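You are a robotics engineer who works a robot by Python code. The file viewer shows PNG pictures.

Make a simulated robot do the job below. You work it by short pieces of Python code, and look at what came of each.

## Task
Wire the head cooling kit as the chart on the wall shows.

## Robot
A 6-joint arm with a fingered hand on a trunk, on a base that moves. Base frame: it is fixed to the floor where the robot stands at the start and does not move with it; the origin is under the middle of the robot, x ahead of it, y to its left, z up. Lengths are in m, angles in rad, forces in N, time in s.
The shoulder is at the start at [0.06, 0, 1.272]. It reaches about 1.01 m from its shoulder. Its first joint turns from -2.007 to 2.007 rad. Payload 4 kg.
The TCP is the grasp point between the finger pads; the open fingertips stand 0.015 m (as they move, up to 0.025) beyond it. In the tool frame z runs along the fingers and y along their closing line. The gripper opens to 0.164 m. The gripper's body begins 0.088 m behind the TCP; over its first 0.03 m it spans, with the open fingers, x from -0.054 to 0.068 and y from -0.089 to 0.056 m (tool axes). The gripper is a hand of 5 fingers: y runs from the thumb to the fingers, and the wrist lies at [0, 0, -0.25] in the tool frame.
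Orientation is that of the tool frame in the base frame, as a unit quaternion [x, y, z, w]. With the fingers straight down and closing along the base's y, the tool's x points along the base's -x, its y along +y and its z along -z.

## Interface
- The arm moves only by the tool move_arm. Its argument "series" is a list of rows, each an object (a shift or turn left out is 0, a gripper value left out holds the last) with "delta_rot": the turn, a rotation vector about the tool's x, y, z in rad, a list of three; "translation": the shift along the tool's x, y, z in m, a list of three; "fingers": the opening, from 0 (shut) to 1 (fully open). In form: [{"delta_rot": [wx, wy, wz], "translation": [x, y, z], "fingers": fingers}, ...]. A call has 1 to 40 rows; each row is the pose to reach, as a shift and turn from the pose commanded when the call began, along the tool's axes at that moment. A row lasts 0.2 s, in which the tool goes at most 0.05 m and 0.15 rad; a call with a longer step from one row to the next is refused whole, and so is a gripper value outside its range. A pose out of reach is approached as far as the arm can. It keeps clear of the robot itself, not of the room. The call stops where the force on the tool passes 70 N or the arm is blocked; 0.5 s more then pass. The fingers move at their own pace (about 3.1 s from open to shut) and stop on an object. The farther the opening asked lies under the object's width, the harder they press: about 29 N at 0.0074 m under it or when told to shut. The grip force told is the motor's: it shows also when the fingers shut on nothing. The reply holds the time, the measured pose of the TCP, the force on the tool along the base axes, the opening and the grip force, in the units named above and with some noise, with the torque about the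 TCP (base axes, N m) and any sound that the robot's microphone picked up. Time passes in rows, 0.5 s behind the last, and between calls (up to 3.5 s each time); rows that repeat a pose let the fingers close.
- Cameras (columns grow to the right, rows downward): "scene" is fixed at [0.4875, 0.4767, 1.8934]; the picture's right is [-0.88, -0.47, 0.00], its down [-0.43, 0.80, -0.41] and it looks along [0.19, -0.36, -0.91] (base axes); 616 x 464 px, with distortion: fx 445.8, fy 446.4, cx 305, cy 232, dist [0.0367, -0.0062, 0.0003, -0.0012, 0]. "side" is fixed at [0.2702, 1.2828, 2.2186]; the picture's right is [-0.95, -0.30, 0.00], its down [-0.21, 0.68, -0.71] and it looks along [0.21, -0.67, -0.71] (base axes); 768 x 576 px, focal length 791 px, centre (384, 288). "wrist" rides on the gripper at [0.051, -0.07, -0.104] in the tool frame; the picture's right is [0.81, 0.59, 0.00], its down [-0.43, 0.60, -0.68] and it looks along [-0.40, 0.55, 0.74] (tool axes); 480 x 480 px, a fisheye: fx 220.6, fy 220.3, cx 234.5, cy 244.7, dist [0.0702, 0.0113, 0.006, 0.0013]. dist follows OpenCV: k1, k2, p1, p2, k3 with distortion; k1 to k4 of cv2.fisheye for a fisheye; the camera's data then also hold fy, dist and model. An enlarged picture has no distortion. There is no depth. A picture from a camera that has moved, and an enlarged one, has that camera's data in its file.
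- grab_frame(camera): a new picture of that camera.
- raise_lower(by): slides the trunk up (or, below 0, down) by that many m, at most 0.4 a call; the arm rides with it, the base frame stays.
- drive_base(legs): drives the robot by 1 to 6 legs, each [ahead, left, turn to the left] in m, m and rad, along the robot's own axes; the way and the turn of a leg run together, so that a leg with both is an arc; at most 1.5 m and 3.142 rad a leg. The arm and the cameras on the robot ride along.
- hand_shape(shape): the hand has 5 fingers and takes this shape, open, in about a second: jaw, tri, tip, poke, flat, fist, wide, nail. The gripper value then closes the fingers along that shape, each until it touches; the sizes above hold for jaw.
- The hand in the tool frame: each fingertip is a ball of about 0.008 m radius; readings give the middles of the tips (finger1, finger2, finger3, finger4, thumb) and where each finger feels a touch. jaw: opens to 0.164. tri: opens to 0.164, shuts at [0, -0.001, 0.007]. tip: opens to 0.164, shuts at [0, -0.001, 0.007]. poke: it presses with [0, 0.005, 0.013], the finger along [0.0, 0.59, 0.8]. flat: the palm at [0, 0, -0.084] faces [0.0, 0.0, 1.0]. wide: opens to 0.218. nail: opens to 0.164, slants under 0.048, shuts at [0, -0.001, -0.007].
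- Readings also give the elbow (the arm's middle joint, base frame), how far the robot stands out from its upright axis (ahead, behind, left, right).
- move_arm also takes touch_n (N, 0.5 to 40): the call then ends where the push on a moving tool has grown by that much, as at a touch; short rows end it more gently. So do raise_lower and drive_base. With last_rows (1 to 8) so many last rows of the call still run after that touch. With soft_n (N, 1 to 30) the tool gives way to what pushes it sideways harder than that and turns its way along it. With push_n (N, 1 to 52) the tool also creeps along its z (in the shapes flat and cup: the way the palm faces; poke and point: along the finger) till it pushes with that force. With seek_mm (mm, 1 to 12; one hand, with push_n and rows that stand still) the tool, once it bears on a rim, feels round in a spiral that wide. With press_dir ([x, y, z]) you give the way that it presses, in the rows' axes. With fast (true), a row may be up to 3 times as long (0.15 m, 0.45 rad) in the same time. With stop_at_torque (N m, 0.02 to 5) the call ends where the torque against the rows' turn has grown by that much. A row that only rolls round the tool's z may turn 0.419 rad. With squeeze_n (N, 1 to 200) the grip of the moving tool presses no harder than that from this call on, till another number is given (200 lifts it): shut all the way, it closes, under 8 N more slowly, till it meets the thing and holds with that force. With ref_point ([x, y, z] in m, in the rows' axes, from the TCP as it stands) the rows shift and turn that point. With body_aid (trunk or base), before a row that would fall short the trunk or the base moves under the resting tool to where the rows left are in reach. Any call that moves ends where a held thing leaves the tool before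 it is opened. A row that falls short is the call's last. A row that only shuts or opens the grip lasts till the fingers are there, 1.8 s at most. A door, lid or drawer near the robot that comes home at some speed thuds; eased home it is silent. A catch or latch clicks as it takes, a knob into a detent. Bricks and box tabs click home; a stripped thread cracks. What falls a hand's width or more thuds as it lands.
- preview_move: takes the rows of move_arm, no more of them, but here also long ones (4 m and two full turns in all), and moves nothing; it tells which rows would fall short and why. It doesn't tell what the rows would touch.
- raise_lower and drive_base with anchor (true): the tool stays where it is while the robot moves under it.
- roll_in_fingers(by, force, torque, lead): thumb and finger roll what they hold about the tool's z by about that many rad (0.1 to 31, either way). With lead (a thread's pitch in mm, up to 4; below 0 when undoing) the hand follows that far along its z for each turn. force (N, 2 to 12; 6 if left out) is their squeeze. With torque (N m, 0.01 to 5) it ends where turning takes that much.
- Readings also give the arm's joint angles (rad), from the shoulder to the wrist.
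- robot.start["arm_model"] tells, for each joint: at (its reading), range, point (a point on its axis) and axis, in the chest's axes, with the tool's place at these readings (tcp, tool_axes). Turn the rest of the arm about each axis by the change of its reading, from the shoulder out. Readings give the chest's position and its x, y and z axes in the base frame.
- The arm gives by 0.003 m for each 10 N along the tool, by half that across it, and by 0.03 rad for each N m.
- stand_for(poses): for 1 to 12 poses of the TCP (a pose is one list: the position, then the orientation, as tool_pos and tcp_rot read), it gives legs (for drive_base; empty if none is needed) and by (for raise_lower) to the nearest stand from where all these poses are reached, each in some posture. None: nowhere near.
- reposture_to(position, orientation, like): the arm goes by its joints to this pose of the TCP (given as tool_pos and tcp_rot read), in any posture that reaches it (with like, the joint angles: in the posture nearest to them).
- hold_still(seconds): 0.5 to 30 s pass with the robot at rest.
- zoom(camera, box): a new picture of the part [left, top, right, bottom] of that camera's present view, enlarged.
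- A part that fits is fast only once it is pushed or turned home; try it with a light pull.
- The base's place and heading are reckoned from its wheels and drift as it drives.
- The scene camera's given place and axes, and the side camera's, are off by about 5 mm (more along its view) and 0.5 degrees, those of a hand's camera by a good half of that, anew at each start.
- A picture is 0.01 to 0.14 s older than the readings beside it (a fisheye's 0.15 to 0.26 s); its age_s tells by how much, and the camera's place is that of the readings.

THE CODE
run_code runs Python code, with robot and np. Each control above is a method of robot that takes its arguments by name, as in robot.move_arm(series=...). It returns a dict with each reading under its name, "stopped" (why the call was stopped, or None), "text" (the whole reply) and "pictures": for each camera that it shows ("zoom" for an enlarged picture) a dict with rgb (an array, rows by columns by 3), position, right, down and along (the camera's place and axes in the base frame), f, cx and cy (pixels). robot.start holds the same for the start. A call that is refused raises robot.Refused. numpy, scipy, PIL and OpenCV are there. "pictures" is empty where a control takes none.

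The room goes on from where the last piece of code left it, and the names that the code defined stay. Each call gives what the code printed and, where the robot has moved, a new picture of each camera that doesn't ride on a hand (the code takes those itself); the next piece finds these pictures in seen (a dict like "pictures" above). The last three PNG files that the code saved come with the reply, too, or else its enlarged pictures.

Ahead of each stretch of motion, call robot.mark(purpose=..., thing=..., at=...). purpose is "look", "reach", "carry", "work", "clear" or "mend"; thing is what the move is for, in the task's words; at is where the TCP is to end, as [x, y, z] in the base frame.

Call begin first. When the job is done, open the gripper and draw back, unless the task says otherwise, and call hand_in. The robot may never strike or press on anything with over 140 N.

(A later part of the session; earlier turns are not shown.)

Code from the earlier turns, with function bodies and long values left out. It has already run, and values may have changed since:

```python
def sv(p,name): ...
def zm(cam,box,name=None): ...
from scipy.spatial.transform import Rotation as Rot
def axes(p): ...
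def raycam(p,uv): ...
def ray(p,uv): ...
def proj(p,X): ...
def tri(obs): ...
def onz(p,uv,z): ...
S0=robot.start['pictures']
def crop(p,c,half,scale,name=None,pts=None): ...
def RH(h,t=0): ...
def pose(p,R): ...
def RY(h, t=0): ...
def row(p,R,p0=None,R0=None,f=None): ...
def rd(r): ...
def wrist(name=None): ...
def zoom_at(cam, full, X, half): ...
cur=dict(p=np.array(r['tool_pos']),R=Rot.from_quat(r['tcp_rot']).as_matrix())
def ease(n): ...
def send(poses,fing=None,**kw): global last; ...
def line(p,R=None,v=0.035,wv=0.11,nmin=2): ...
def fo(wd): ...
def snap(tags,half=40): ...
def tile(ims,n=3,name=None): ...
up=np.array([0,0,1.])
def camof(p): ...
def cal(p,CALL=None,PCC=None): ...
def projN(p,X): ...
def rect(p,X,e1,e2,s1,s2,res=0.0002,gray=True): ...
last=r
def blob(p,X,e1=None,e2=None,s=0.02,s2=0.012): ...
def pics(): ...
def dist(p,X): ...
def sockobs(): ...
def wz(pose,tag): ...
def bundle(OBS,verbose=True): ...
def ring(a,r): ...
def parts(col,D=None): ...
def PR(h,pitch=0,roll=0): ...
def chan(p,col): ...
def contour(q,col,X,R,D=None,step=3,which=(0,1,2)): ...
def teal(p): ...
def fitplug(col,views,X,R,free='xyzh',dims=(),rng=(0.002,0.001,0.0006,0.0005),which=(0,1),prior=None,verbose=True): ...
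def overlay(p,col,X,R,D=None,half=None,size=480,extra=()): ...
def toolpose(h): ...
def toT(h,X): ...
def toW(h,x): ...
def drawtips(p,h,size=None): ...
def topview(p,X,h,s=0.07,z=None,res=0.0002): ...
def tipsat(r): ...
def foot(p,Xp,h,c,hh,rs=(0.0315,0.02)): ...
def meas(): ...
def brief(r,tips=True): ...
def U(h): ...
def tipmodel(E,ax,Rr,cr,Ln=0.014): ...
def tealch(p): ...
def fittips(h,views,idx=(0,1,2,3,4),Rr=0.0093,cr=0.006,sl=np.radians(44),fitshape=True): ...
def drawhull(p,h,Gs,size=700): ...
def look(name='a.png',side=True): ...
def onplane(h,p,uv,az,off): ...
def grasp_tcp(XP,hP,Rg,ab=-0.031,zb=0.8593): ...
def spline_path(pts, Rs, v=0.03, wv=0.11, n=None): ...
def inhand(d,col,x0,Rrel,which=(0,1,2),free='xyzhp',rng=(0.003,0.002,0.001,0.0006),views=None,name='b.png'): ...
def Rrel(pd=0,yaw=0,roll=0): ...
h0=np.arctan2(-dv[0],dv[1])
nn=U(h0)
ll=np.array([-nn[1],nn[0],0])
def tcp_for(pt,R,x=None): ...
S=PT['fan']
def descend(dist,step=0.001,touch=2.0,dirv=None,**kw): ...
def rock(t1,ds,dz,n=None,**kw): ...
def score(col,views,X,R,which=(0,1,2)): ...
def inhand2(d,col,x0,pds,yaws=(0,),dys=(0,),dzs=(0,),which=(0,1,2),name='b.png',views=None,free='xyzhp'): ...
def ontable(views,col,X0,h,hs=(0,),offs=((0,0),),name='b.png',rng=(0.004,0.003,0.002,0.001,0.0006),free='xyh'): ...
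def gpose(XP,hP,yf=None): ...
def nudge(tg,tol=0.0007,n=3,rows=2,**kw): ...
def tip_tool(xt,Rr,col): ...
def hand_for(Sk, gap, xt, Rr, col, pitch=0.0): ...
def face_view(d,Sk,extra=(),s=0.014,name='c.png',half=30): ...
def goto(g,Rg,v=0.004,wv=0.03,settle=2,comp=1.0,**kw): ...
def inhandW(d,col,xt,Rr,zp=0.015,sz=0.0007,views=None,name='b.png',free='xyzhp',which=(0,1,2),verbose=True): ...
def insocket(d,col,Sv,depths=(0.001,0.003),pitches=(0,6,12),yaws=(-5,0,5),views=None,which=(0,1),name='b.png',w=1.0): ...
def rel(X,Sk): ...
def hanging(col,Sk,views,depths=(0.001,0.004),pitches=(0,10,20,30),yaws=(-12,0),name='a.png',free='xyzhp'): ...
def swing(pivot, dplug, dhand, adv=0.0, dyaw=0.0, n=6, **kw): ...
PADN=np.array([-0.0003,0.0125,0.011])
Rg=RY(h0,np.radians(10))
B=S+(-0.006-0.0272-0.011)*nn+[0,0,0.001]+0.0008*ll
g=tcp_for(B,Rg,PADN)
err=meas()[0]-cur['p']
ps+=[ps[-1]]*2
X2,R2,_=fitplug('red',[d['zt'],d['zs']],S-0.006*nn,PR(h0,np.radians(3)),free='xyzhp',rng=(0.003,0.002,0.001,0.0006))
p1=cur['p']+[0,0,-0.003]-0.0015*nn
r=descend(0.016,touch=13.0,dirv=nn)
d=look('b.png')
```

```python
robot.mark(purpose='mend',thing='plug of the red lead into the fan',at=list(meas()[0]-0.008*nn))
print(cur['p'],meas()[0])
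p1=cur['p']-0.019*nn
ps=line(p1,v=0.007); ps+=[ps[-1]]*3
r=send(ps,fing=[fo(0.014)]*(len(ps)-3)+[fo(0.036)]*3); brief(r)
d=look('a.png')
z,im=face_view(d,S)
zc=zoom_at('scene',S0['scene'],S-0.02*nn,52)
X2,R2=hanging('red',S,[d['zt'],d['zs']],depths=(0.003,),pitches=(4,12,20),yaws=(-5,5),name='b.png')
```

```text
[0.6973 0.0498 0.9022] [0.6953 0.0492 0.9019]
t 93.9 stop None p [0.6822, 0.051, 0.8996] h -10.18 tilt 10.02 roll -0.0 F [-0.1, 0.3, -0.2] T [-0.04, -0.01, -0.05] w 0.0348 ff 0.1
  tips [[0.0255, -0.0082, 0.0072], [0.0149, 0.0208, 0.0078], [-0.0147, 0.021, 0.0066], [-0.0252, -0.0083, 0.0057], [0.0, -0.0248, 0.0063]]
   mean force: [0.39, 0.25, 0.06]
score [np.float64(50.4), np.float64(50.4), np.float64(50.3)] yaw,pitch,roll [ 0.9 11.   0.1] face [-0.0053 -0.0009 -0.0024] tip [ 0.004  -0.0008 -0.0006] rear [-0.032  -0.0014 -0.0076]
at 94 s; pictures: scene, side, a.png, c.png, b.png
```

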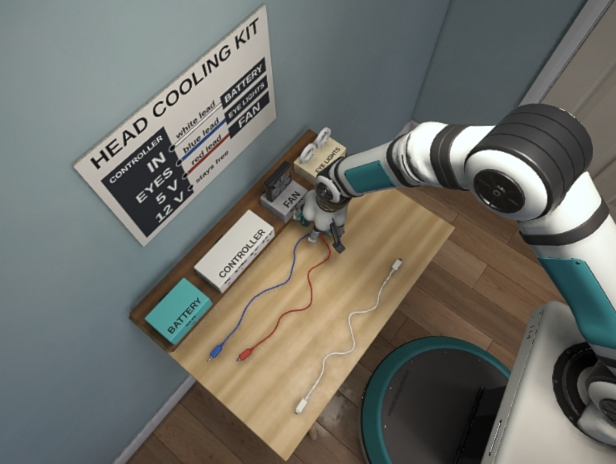

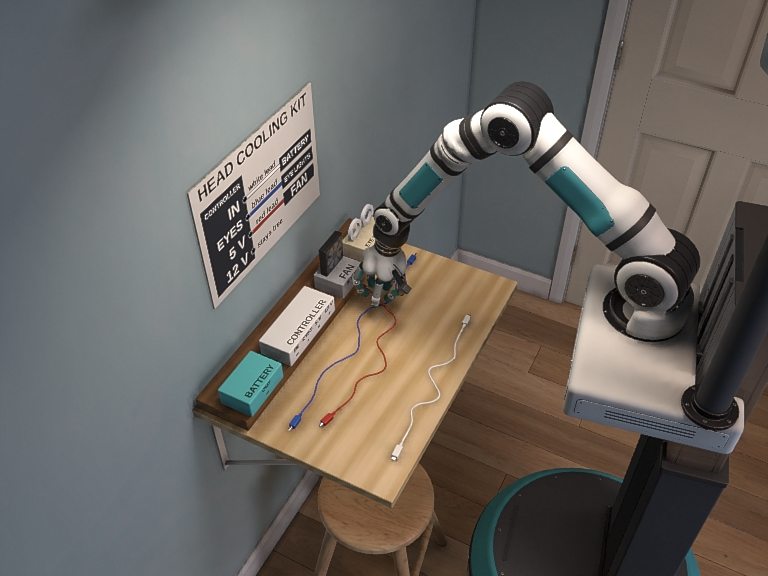

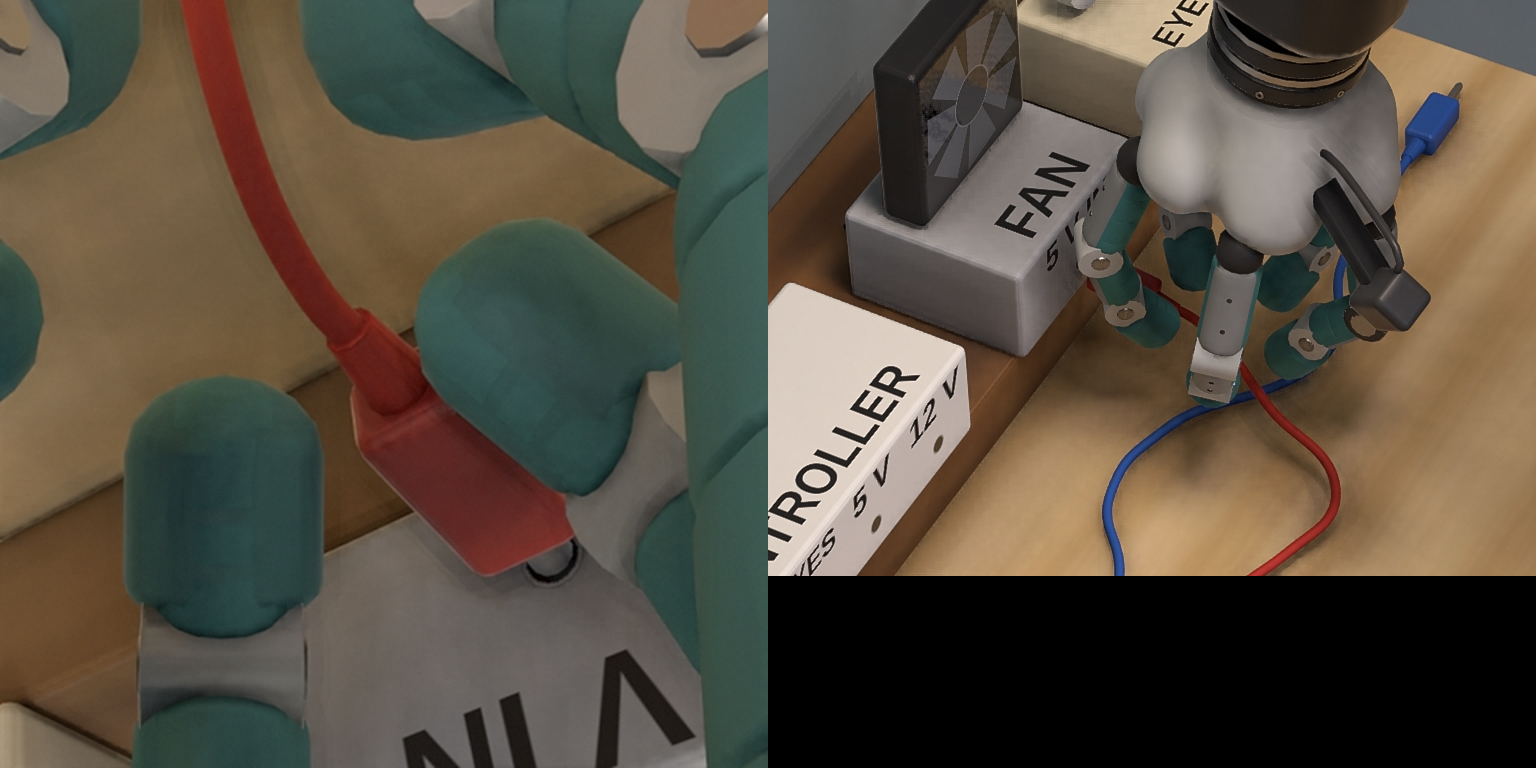

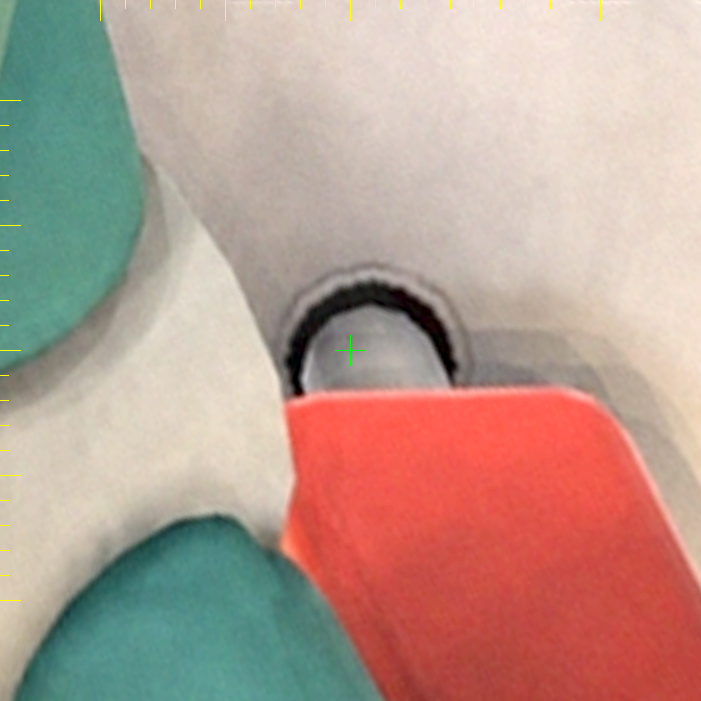

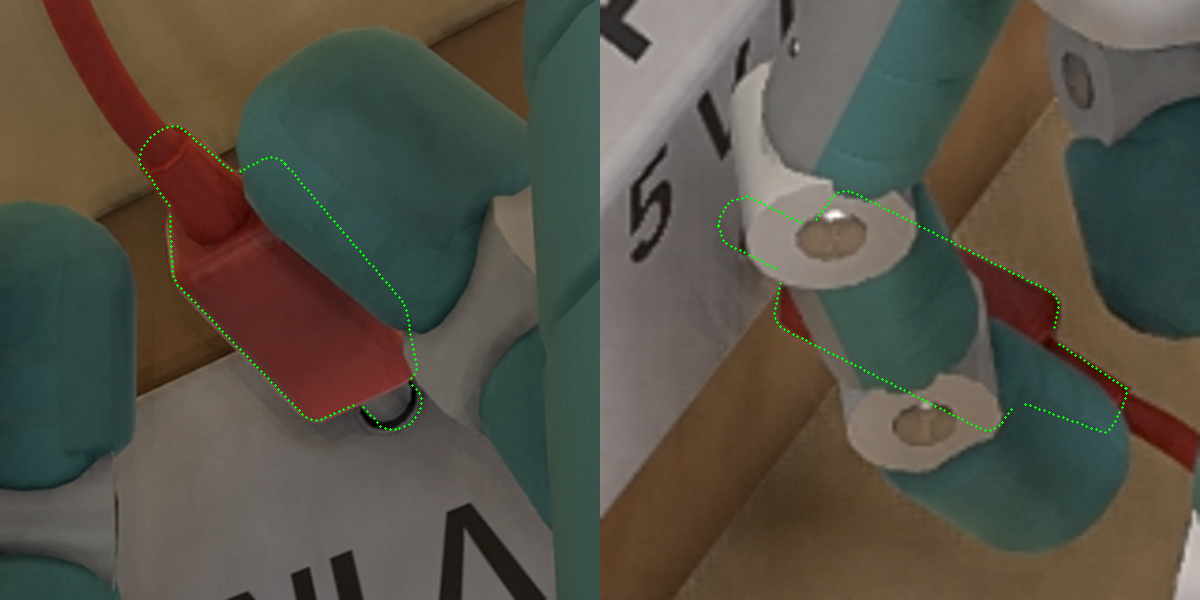

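```python
import inspect
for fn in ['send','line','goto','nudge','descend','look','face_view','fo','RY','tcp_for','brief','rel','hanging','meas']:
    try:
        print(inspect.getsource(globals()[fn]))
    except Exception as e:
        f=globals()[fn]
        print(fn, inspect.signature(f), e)
print(cur)
d=look('a1')
print(d.keys())
```

```text
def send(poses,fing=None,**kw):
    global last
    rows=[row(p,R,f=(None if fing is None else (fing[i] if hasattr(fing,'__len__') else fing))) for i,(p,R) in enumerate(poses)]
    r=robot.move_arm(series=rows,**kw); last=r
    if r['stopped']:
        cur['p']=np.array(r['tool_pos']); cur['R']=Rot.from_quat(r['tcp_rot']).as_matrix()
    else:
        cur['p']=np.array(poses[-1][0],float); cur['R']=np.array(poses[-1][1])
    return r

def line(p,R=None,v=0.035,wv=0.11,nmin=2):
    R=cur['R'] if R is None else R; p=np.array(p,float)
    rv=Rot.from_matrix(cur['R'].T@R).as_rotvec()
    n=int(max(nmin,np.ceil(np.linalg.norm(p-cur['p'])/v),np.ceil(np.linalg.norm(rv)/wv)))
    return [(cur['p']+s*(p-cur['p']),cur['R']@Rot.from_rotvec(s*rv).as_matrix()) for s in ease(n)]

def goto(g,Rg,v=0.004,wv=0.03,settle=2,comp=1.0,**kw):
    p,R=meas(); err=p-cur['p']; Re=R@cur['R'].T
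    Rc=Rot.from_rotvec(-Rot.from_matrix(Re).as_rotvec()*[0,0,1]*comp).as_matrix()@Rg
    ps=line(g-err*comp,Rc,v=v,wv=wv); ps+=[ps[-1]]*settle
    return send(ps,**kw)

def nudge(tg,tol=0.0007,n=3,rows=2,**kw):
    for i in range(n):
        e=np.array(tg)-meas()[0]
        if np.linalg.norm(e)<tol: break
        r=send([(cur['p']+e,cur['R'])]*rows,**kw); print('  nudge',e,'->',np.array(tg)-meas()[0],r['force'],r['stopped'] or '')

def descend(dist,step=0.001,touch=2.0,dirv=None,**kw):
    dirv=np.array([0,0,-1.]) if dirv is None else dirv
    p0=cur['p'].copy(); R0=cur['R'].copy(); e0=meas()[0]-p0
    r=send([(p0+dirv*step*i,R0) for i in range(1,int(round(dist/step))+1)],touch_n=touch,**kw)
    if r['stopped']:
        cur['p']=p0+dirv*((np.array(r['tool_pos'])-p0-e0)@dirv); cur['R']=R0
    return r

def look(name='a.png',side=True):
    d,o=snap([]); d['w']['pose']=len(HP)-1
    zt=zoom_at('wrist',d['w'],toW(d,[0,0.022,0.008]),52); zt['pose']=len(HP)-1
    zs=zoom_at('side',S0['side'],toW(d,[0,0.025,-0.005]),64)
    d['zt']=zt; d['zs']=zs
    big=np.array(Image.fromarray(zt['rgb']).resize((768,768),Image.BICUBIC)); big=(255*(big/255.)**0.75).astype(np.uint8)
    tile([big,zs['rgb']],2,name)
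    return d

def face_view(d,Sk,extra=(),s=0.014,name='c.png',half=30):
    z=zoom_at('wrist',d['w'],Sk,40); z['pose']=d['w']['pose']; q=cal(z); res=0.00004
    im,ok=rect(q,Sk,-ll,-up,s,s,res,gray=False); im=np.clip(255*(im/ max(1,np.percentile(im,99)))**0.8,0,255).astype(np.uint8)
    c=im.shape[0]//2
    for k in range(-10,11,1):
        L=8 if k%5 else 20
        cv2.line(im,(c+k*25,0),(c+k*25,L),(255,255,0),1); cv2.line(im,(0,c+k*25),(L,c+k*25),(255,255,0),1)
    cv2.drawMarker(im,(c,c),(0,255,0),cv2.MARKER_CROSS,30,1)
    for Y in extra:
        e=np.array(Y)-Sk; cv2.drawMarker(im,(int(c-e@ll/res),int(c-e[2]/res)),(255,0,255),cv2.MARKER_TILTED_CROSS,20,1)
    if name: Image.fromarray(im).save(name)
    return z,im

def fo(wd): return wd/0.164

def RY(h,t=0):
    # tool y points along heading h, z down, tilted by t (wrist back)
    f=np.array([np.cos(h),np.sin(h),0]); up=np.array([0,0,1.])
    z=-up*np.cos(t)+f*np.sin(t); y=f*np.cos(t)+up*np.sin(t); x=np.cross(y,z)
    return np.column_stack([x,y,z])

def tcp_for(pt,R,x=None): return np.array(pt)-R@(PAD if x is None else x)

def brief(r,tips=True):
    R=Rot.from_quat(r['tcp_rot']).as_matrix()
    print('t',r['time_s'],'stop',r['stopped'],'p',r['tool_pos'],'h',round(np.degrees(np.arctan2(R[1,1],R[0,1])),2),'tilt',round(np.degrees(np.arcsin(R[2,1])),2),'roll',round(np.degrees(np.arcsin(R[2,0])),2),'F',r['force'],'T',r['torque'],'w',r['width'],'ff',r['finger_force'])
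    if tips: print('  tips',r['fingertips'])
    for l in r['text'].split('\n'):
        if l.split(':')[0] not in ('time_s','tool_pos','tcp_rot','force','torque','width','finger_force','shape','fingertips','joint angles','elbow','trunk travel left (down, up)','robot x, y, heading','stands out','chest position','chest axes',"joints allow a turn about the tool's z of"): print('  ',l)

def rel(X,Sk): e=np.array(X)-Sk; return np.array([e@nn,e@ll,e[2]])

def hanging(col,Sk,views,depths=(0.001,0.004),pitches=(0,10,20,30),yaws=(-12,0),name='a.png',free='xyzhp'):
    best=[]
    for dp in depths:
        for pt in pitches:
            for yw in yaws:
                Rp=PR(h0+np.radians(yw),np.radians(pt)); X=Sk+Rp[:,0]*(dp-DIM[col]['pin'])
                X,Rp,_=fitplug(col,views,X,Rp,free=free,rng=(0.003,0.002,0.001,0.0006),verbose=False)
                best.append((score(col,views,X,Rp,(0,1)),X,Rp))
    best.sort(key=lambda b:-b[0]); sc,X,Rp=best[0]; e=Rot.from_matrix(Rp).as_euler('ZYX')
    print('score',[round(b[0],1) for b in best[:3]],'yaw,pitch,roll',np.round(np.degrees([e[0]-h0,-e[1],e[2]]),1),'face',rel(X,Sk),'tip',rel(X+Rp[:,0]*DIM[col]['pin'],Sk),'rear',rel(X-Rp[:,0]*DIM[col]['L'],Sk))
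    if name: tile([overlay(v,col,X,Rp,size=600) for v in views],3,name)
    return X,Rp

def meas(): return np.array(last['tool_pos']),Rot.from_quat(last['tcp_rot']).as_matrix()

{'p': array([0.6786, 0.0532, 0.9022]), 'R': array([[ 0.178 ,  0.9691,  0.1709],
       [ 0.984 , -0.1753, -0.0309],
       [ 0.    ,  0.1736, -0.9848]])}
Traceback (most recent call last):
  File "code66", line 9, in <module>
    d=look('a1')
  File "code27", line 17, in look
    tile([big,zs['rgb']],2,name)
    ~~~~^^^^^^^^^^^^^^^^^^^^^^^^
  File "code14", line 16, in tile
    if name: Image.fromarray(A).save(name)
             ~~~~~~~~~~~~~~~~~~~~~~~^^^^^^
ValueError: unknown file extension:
at 94 s; pictures: 355_zoom.png, 356_zoom.png, 357_zoom.png
```

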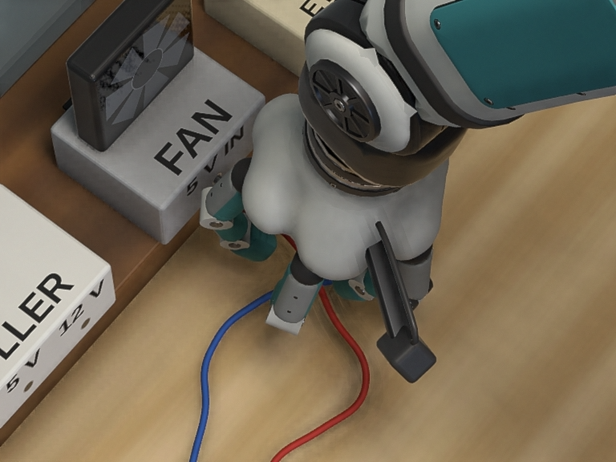

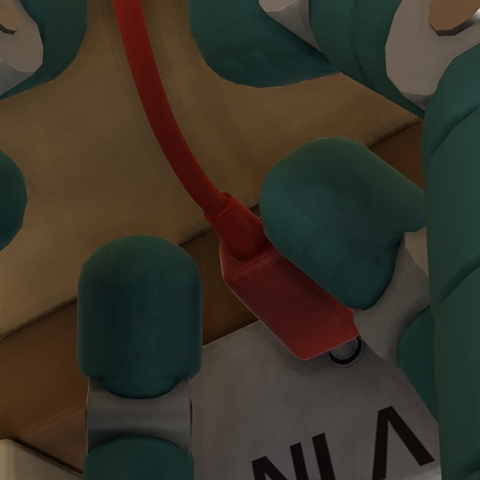

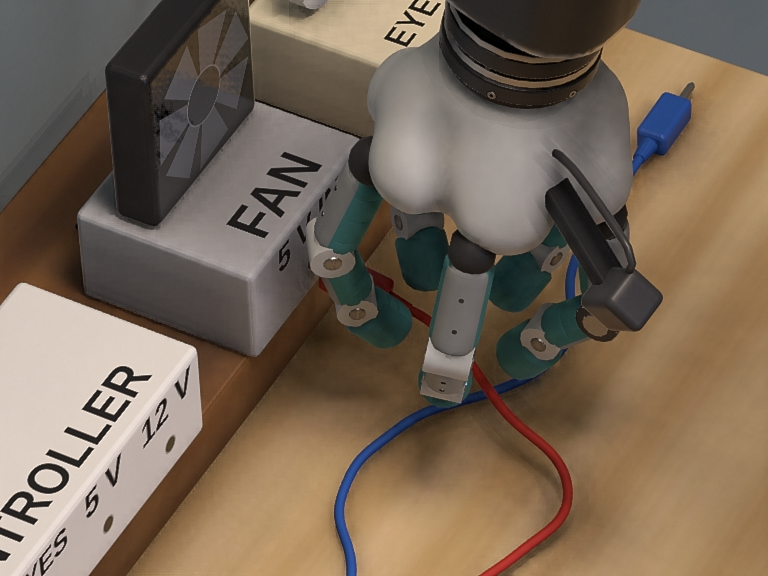

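```python
d=look('a.png')
brief(last)
X3,R3=hanging('red',S,[d['zt'],d['zs']],depths=(0.003,0.005),pitches=(5,12),yaws=(0,),name='b.png')
z,im=face_view(d,S)
```

```text
t 93.9 stop None p [0.6822, 0.051, 0.8996] h -10.18 tilt 10.02 roll -0.0 F [-0.1, 0.3, -0.2] T [-0.04, -0.01, -0.05] w 0.0348 ff 0.1
  tips [[0.0255, -0.0082, 0.0072], [0.0149, 0.0208, 0.0078], [-0.0147, 0.021, 0.0066], [-0.0252, -0.0083, 0.0057], [0.0, -0.0248, 0.0063]]
   mean force: [0.39, 0.25, 0.06]
score [np.float64(50.5), np.float64(50.5), np.float64(50.5)] yaw,pitch,roll [ 1.  11.1 -0.2] face [-0.0053 -0.0009 -0.0025] tip [ 0.004  -0.0008 -0.0006] rear [-0.032  -0.0014 -0.0077]
at 94 s; pictures: a.png, b.png, c.png
```

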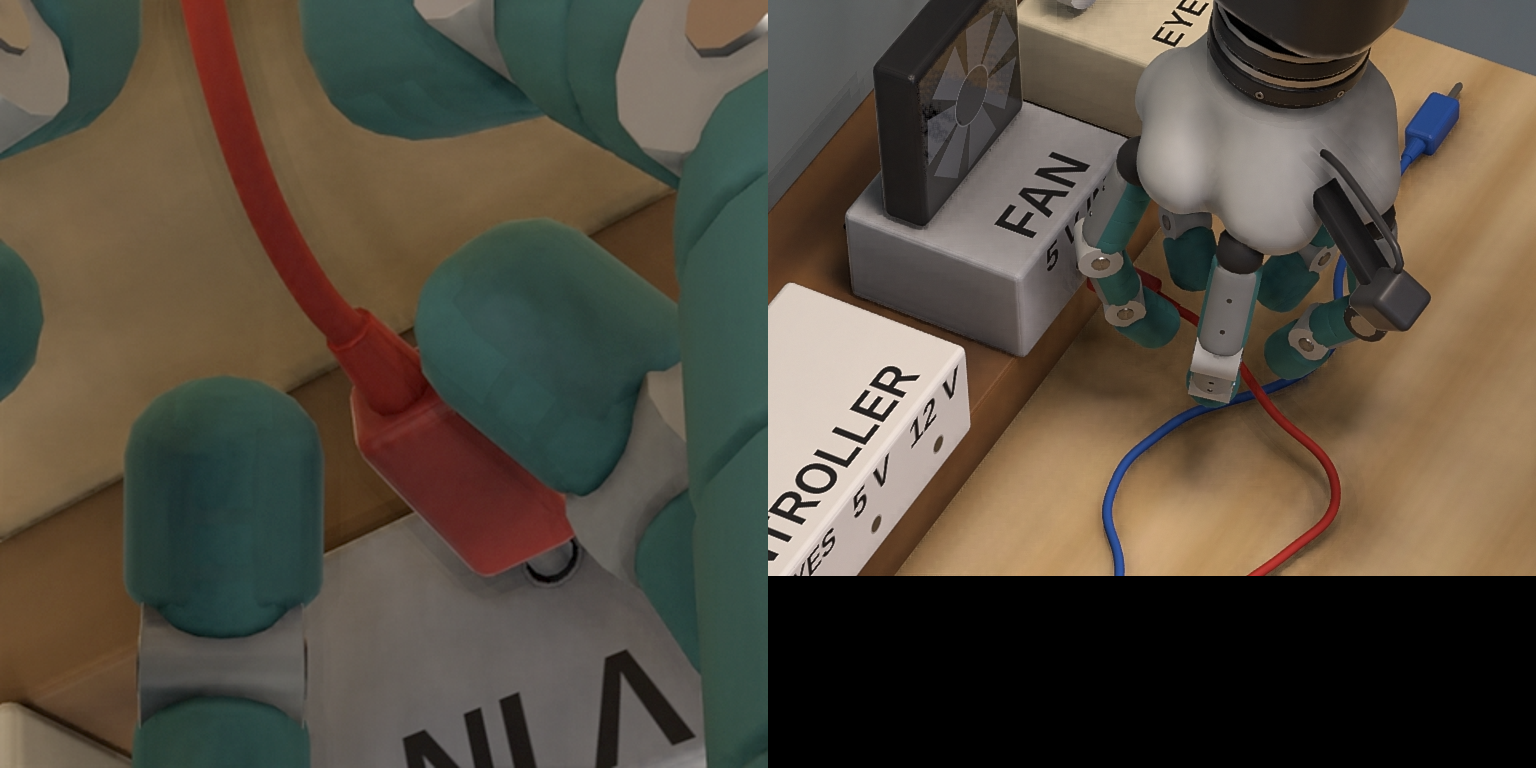

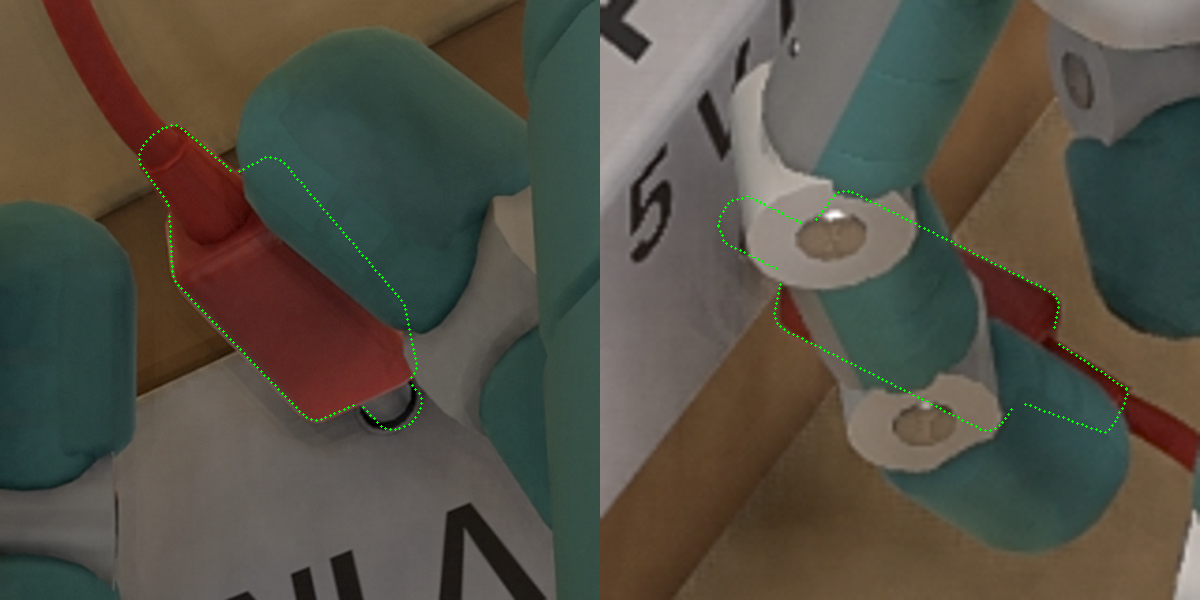

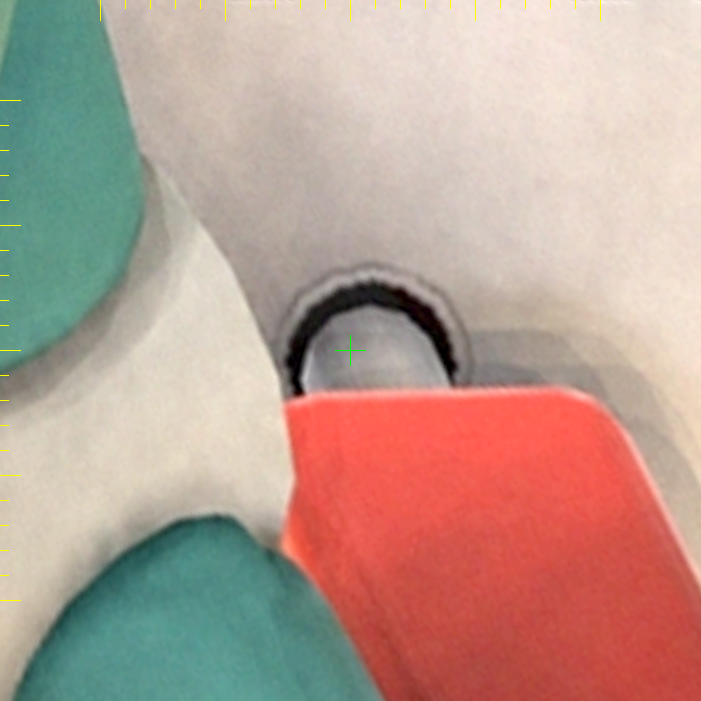

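```python
def padmid(r=None):
    r=last if r is None else r
    t=np.array(r['fingertips']); R=Rot.from_quat(r['tcp_rot']).as_matrix(); return np.array(r['tool_pos'])+R@((t[1]+t[2])/2)
print(rel(padmid(),S))
PAD25=np.array([0,0.0173,0.009])
Rg=RY(h0,np.radians(10))
tgt=S+nn*(-0.0425)+ll*(-0.0012)+up*(-0.0072)
g=tgt-Rg@PAD25
robot.mark(purpose='mend',thing='red plug in the FAN socket',at=[float(v) for v in g+nn*0.004])
p,R=meas(); err=p-cur['p']
ps=line(g-err,cur['R'],v=0.004); ps+=[ps[-1]]*2
r=send(ps,fing=fo(0.025),squeeze_n=10); brief(r); print(rel(padmid(),S))
r=descend(0.008,touch=2.0,dirv=nn); brief(r); print(rel(padmid(),S))
d=look('a.png')
X3,R3=hanging('red',S,[d['zt'],d['zs']],depths=(0.003,0.005),pitches=(5,12),yaws=(0,),name='b.png')
```

```text
[-0.0461  0.0007  0.0007]
t 95.0 stop None p [0.69, 0.0472, 0.8954] h -10.19 tilt 9.93 roll 0.07 F [0.2, 0.5, 0.0] T [0.01, -0.02, 0.02] w 0.0252 ff 0.0
  tips [[0.0191, -0.0059, 0.0062], [0.0121, 0.0166, 0.0062], [-0.0119, 0.0173, 0.0063], [-0.0197, -0.006, 0.0061], [0.0, -0.0197, 0.0072]]
   mean force: [-0.12, 0.04, 0.04]
[-0.0418 -0.0017 -0.0033]
t 97.1 stop stopped in row 8: the force on the tool changed by as much as was asked; the commanded pose now lies on the row's line, as far along as the tool got p [0.6949, 0.0479, 0.8949] h -10.1 tilt 9.93 roll 0.06 F [-0.8, 0.8, -1.1] T [0.01, -0.01, 0.05] w 0.0251 ff 0.1
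  tips [[0.0191, -0.0059, 0.0062], [0.0119, 0.0161, 0.007], [-0.0124, 0.0158, 0.0076], [-0.0197, -0.006, 0.0061], [-0.0009, -0.0206, 0.0052]]
   touch: [-, [0.0084, 0.021, 0.0057], -, -, -]
   stopped in row 8: the force on the tool changed by as much as was asked; the commanded pose now lies on the row's line, as far along as the tool got
[-0.0379 -0.0004 -0.005 ]
score [np.float64(50.4), np.float64(50.3), np.float64(50.2)] yaw,pitch,roll [ 1.9 10.3 -0.3] face [-0.0064 -0.     -0.0013] tip [0.003  0.0003 0.0004] rear [-0.0331 -0.0009 -0.0061]
at 97 s; pictures: scene, side, a.png, b.png
```

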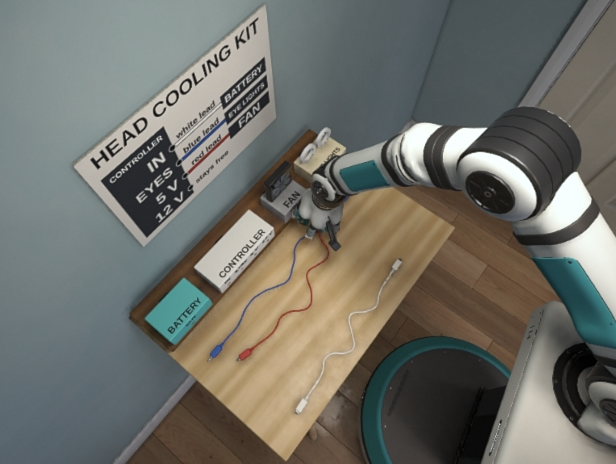

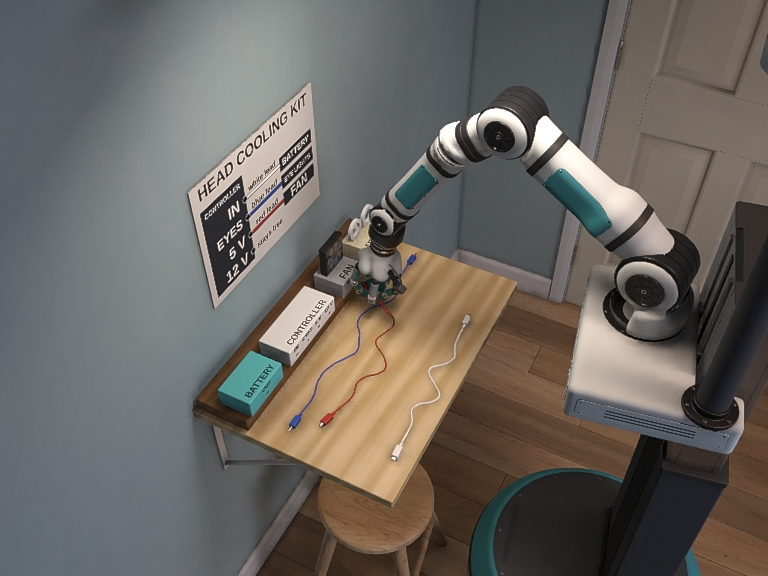

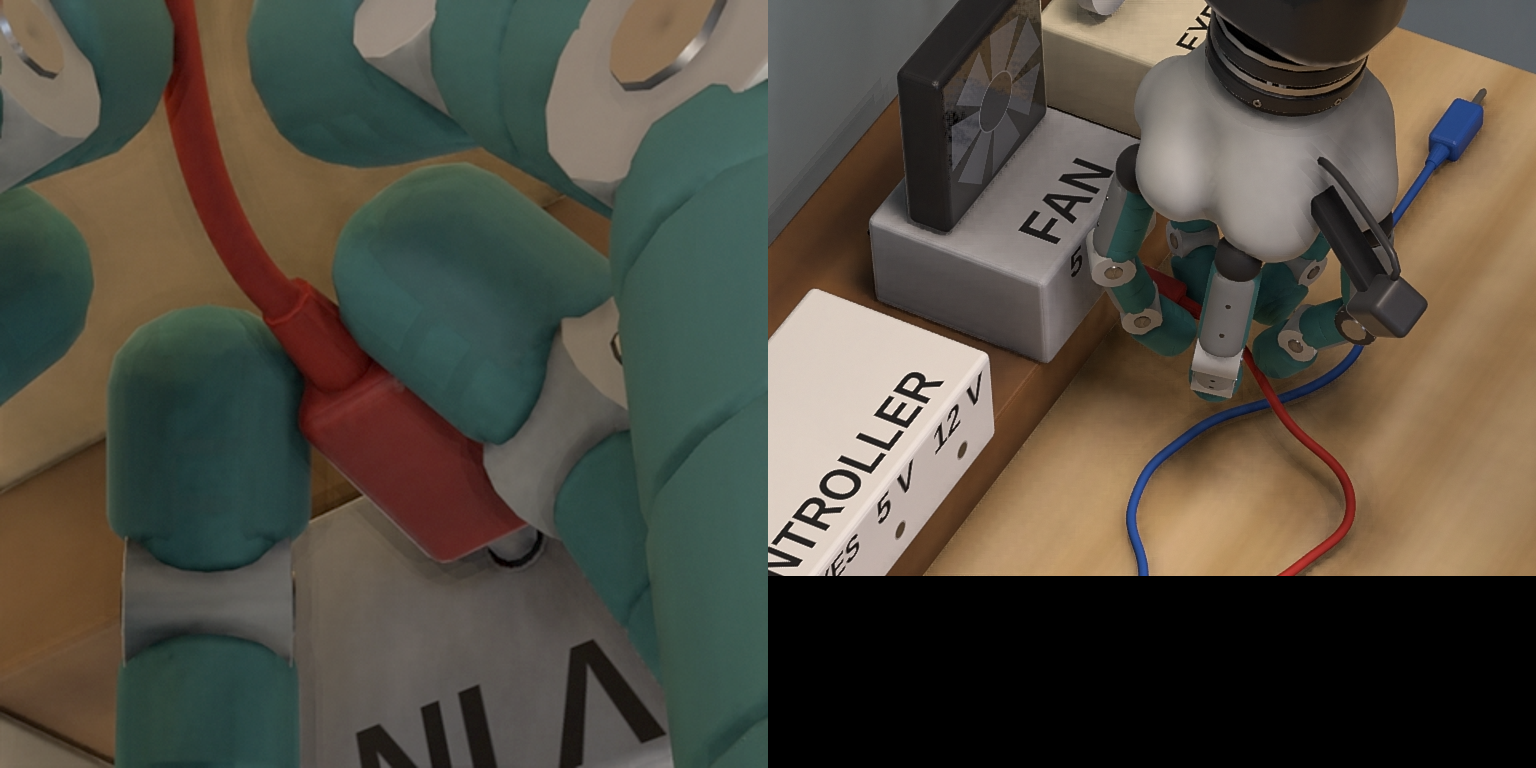

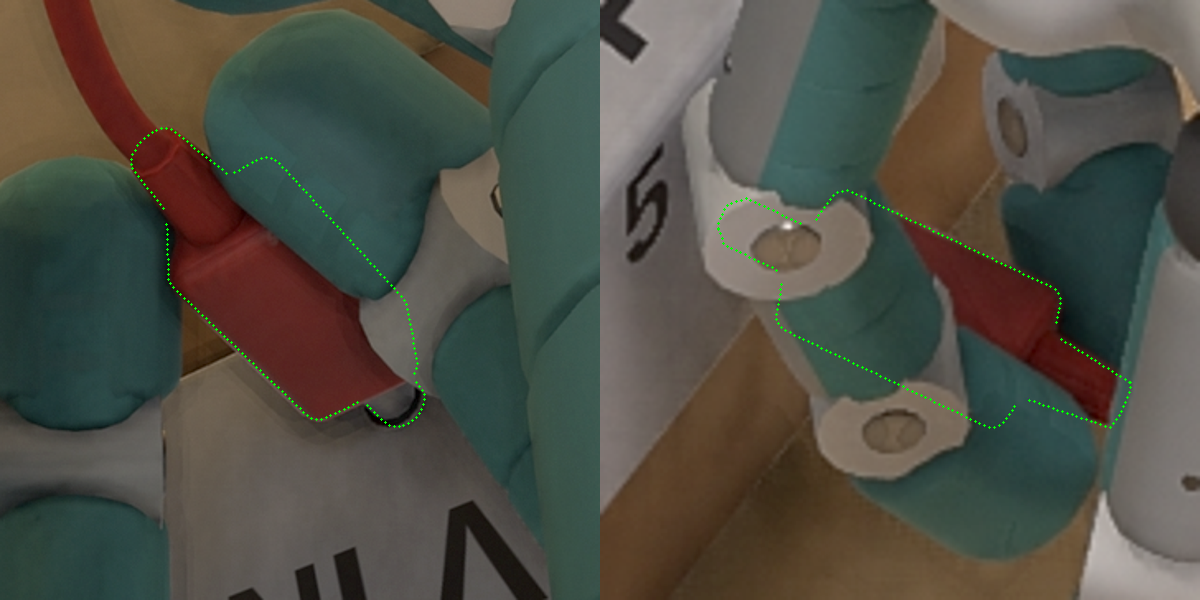

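```python
def pushmove(offs,F,dirv=None,**kw):
    global last
    dirv=nn if dirv is None else dirv
    p0=cur['p'].copy(); R0=cur['R'].copy(); m0=meas()[0]
    rows=[row(p0+np.array(o),R0) for o in offs]
    r=robot.move_arm(series=rows,push_n=F,press_dir=[float(v) for v in R0.T@dirv],**kw); last=r
    cur['p']=p0+np.array(offs[-1])+dirv*((np.array(r['tool_pos'])-m0-np.array(offs[-1]))@dirv); cur['R']=R0
    return r
robot.mark(purpose='work',thing='red plug into the FAN socket',at=[float(v) for v in meas()[0]+nn*0.006+up*0.006])
offs=[up*0.001*i for i in (0,1,2,3,4,5,6,7,7,7)]
r=pushmove(offs,5); brief(r); print(rel(padmid(),S))
d=look('a.png')
X3,R3=hanging('red',S,[d['zt'],d['zs']],depths=(0.003,0.006,0.009),pitches=(0,8),yaws=(0,),name='b.png')
z,im=face_view(d,S)
```

```text
t 99.6 stop None p [0.6945, 0.0473, 0.9019] h -10.1 tilt 9.68 roll 0.12 F [-5.4, 1.1, -0.7] T [-0.02, 0.07, 0.06] w 0.0256 ff 0.2
  tips [[0.0191, -0.0059, 0.0062], [0.0119, 0.0161, 0.007], [-0.0124, 0.0158, 0.0076], [-0.0197, -0.006, 0.0061], [-0.0005, -0.0205, 0.0059]]
   mean force: [-4.66, 1.46, -0.62]
   touch: [-, [0.007, 0.0196, 0.0065], [-0.0068, 0.0204, 0.008], -, -]
[-0.0382 -0.0011  0.002 ]
score [np.float64(42.1), np.float64(42.1), np.float64(41.9)] yaw,pitch,roll [ 1.5 -0.3  0.1] face [-0.0067  0.0009  0.0003] tip [0.0028 0.0011 0.0002] rear [-0.0338  0.0002  0.0004]
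at 100 s; pictures: scene, side, a.png, b.png, c.png
```

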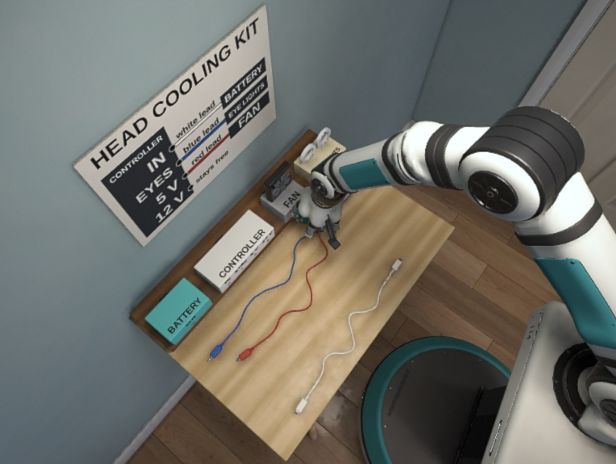

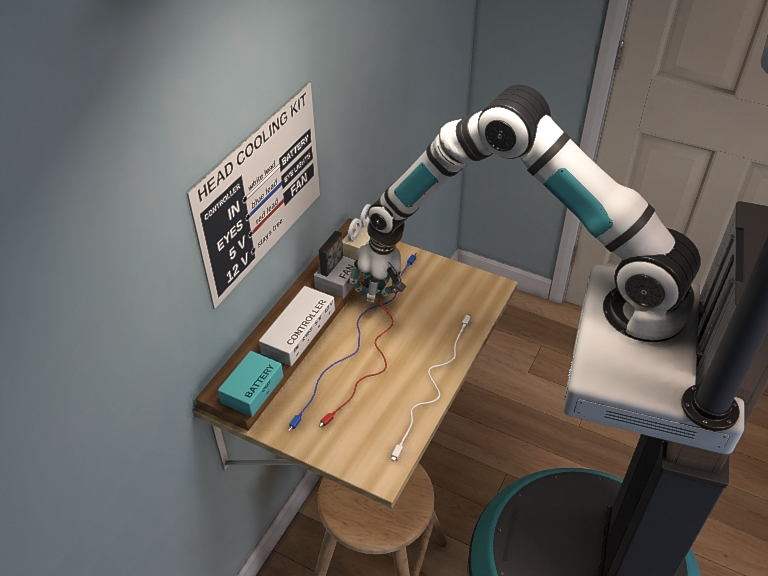

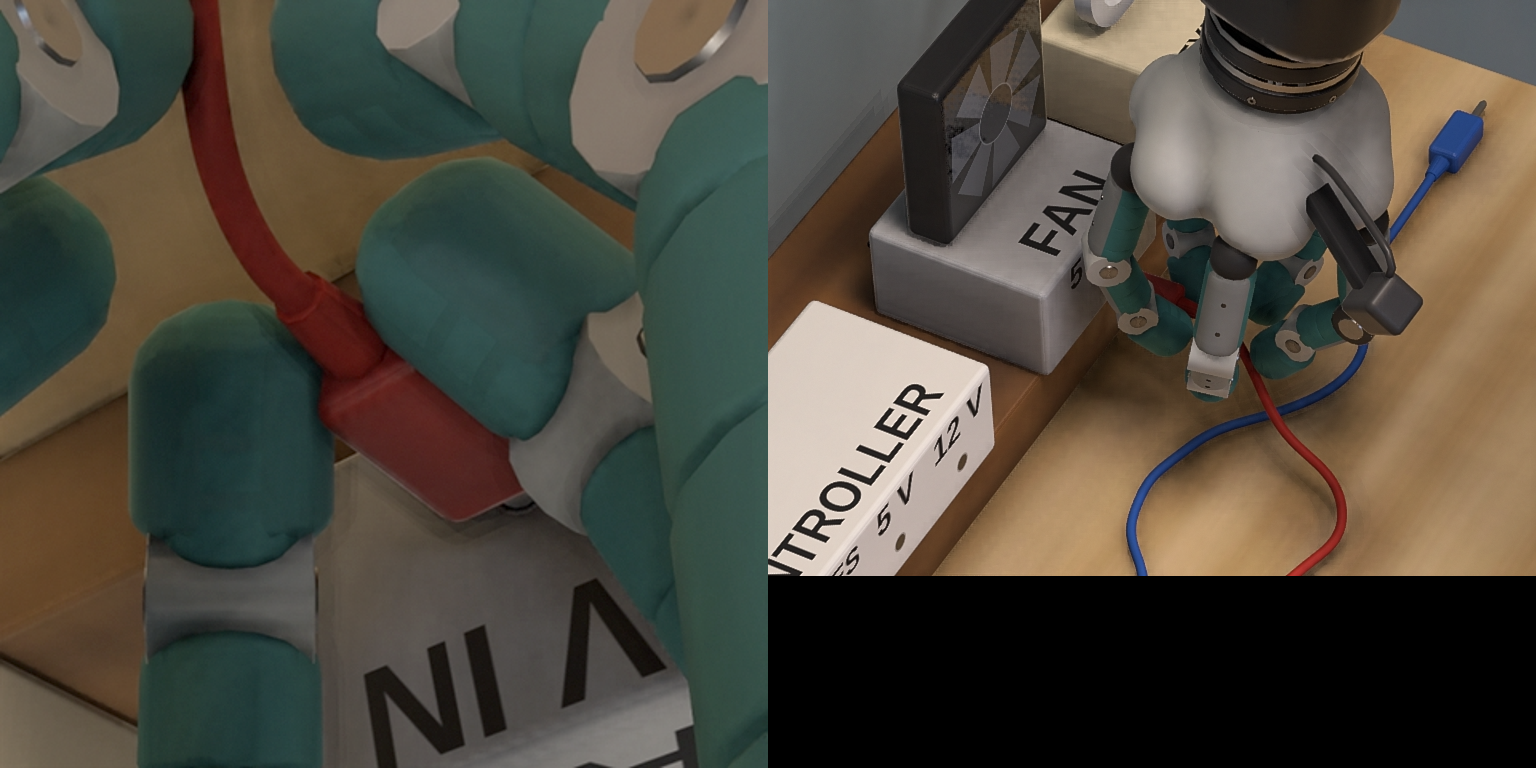

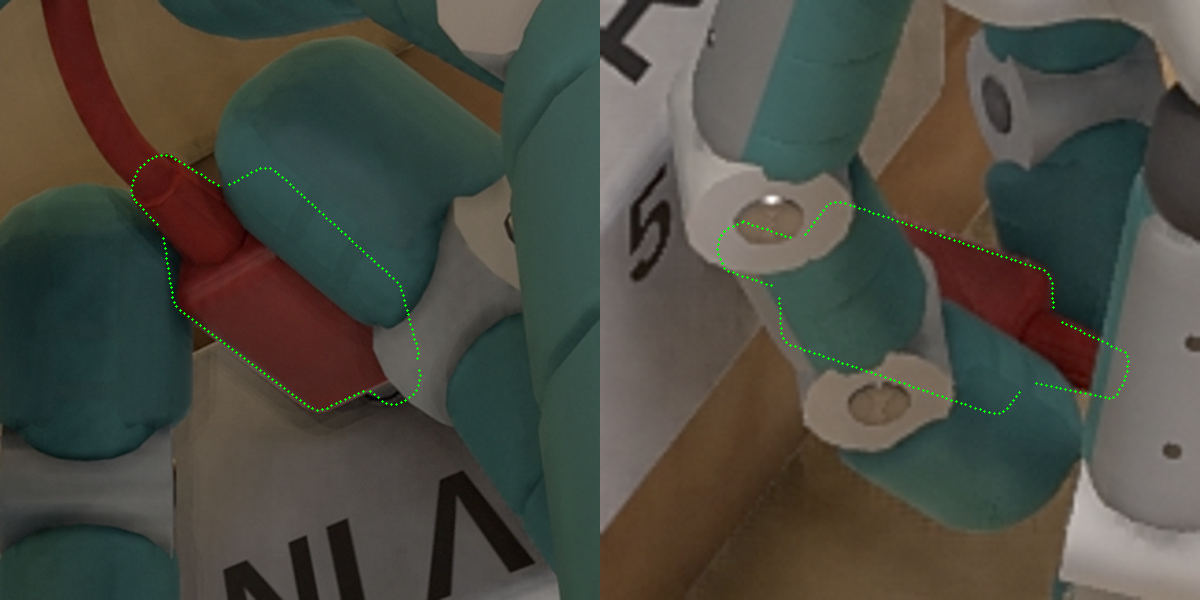

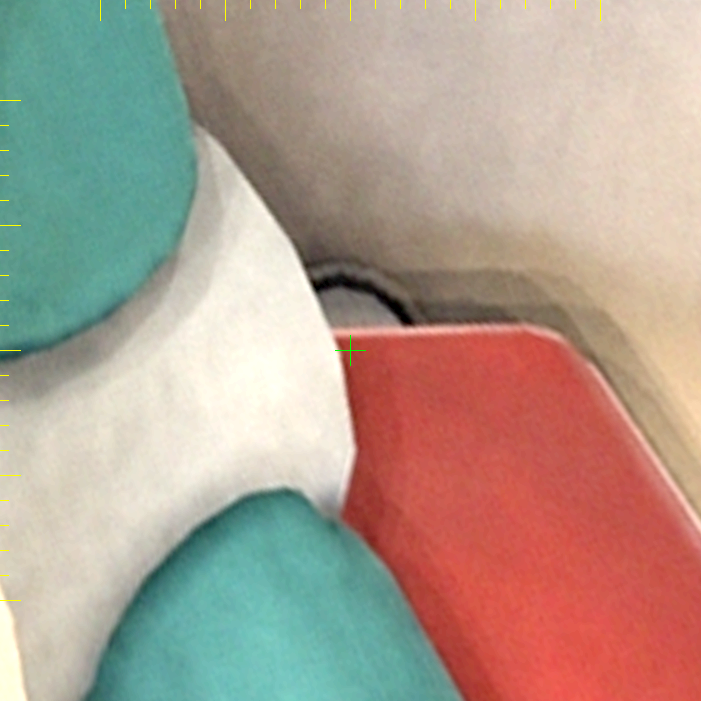

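```python
offs=[up*0]*8
r=pushmove(offs,14); brief(r); print(rel(padmid(),S))
d=look('a.png')
X3,R3=hanging('red',S,[d['zt'],d['zs']],depths=(0.003,0.006,0.009),pitches=(0,),yaws=(0,),name='b.png')
z,im=face_view(d,S)
```

```text
t 101.5 stop None p [0.7078, 0.0452, 0.9014] h -10.19 tilt 9.61 roll 0.04 F [-6.0, 0.4, -0.4] T [-0.01, 0.02, -0.04] w 0.0256 ff 0.1
  tips [[0.0191, -0.0059, 0.0062], [0.0108, 0.0155, 0.0061], [-0.0132, 0.0159, 0.0068], [-0.0197, -0.006, 0.0061], [0.0001, -0.0212, 0.0071]]
   mean force: [-5.09, 0.81, 0.04]
   touch: [-, [0.0057, 0.0165, 0.0057], [-0.008, 0.0159, 0.0071], -, -]
[-0.0251 -0.0018  0.0022]
score [np.float64(50.0), np.float64(49.8), np.float64(35.7)] yaw,pitch,roll [ 4.8 -1.7  0.3] face [-0.0026 -0.0006 -0.001 ] tip [ 0.0068  0.0002 -0.0013] rear [-0.0297 -0.0029 -0.0002]
at 102 s; pictures: scene, side, a.png, b.png, c.png
```

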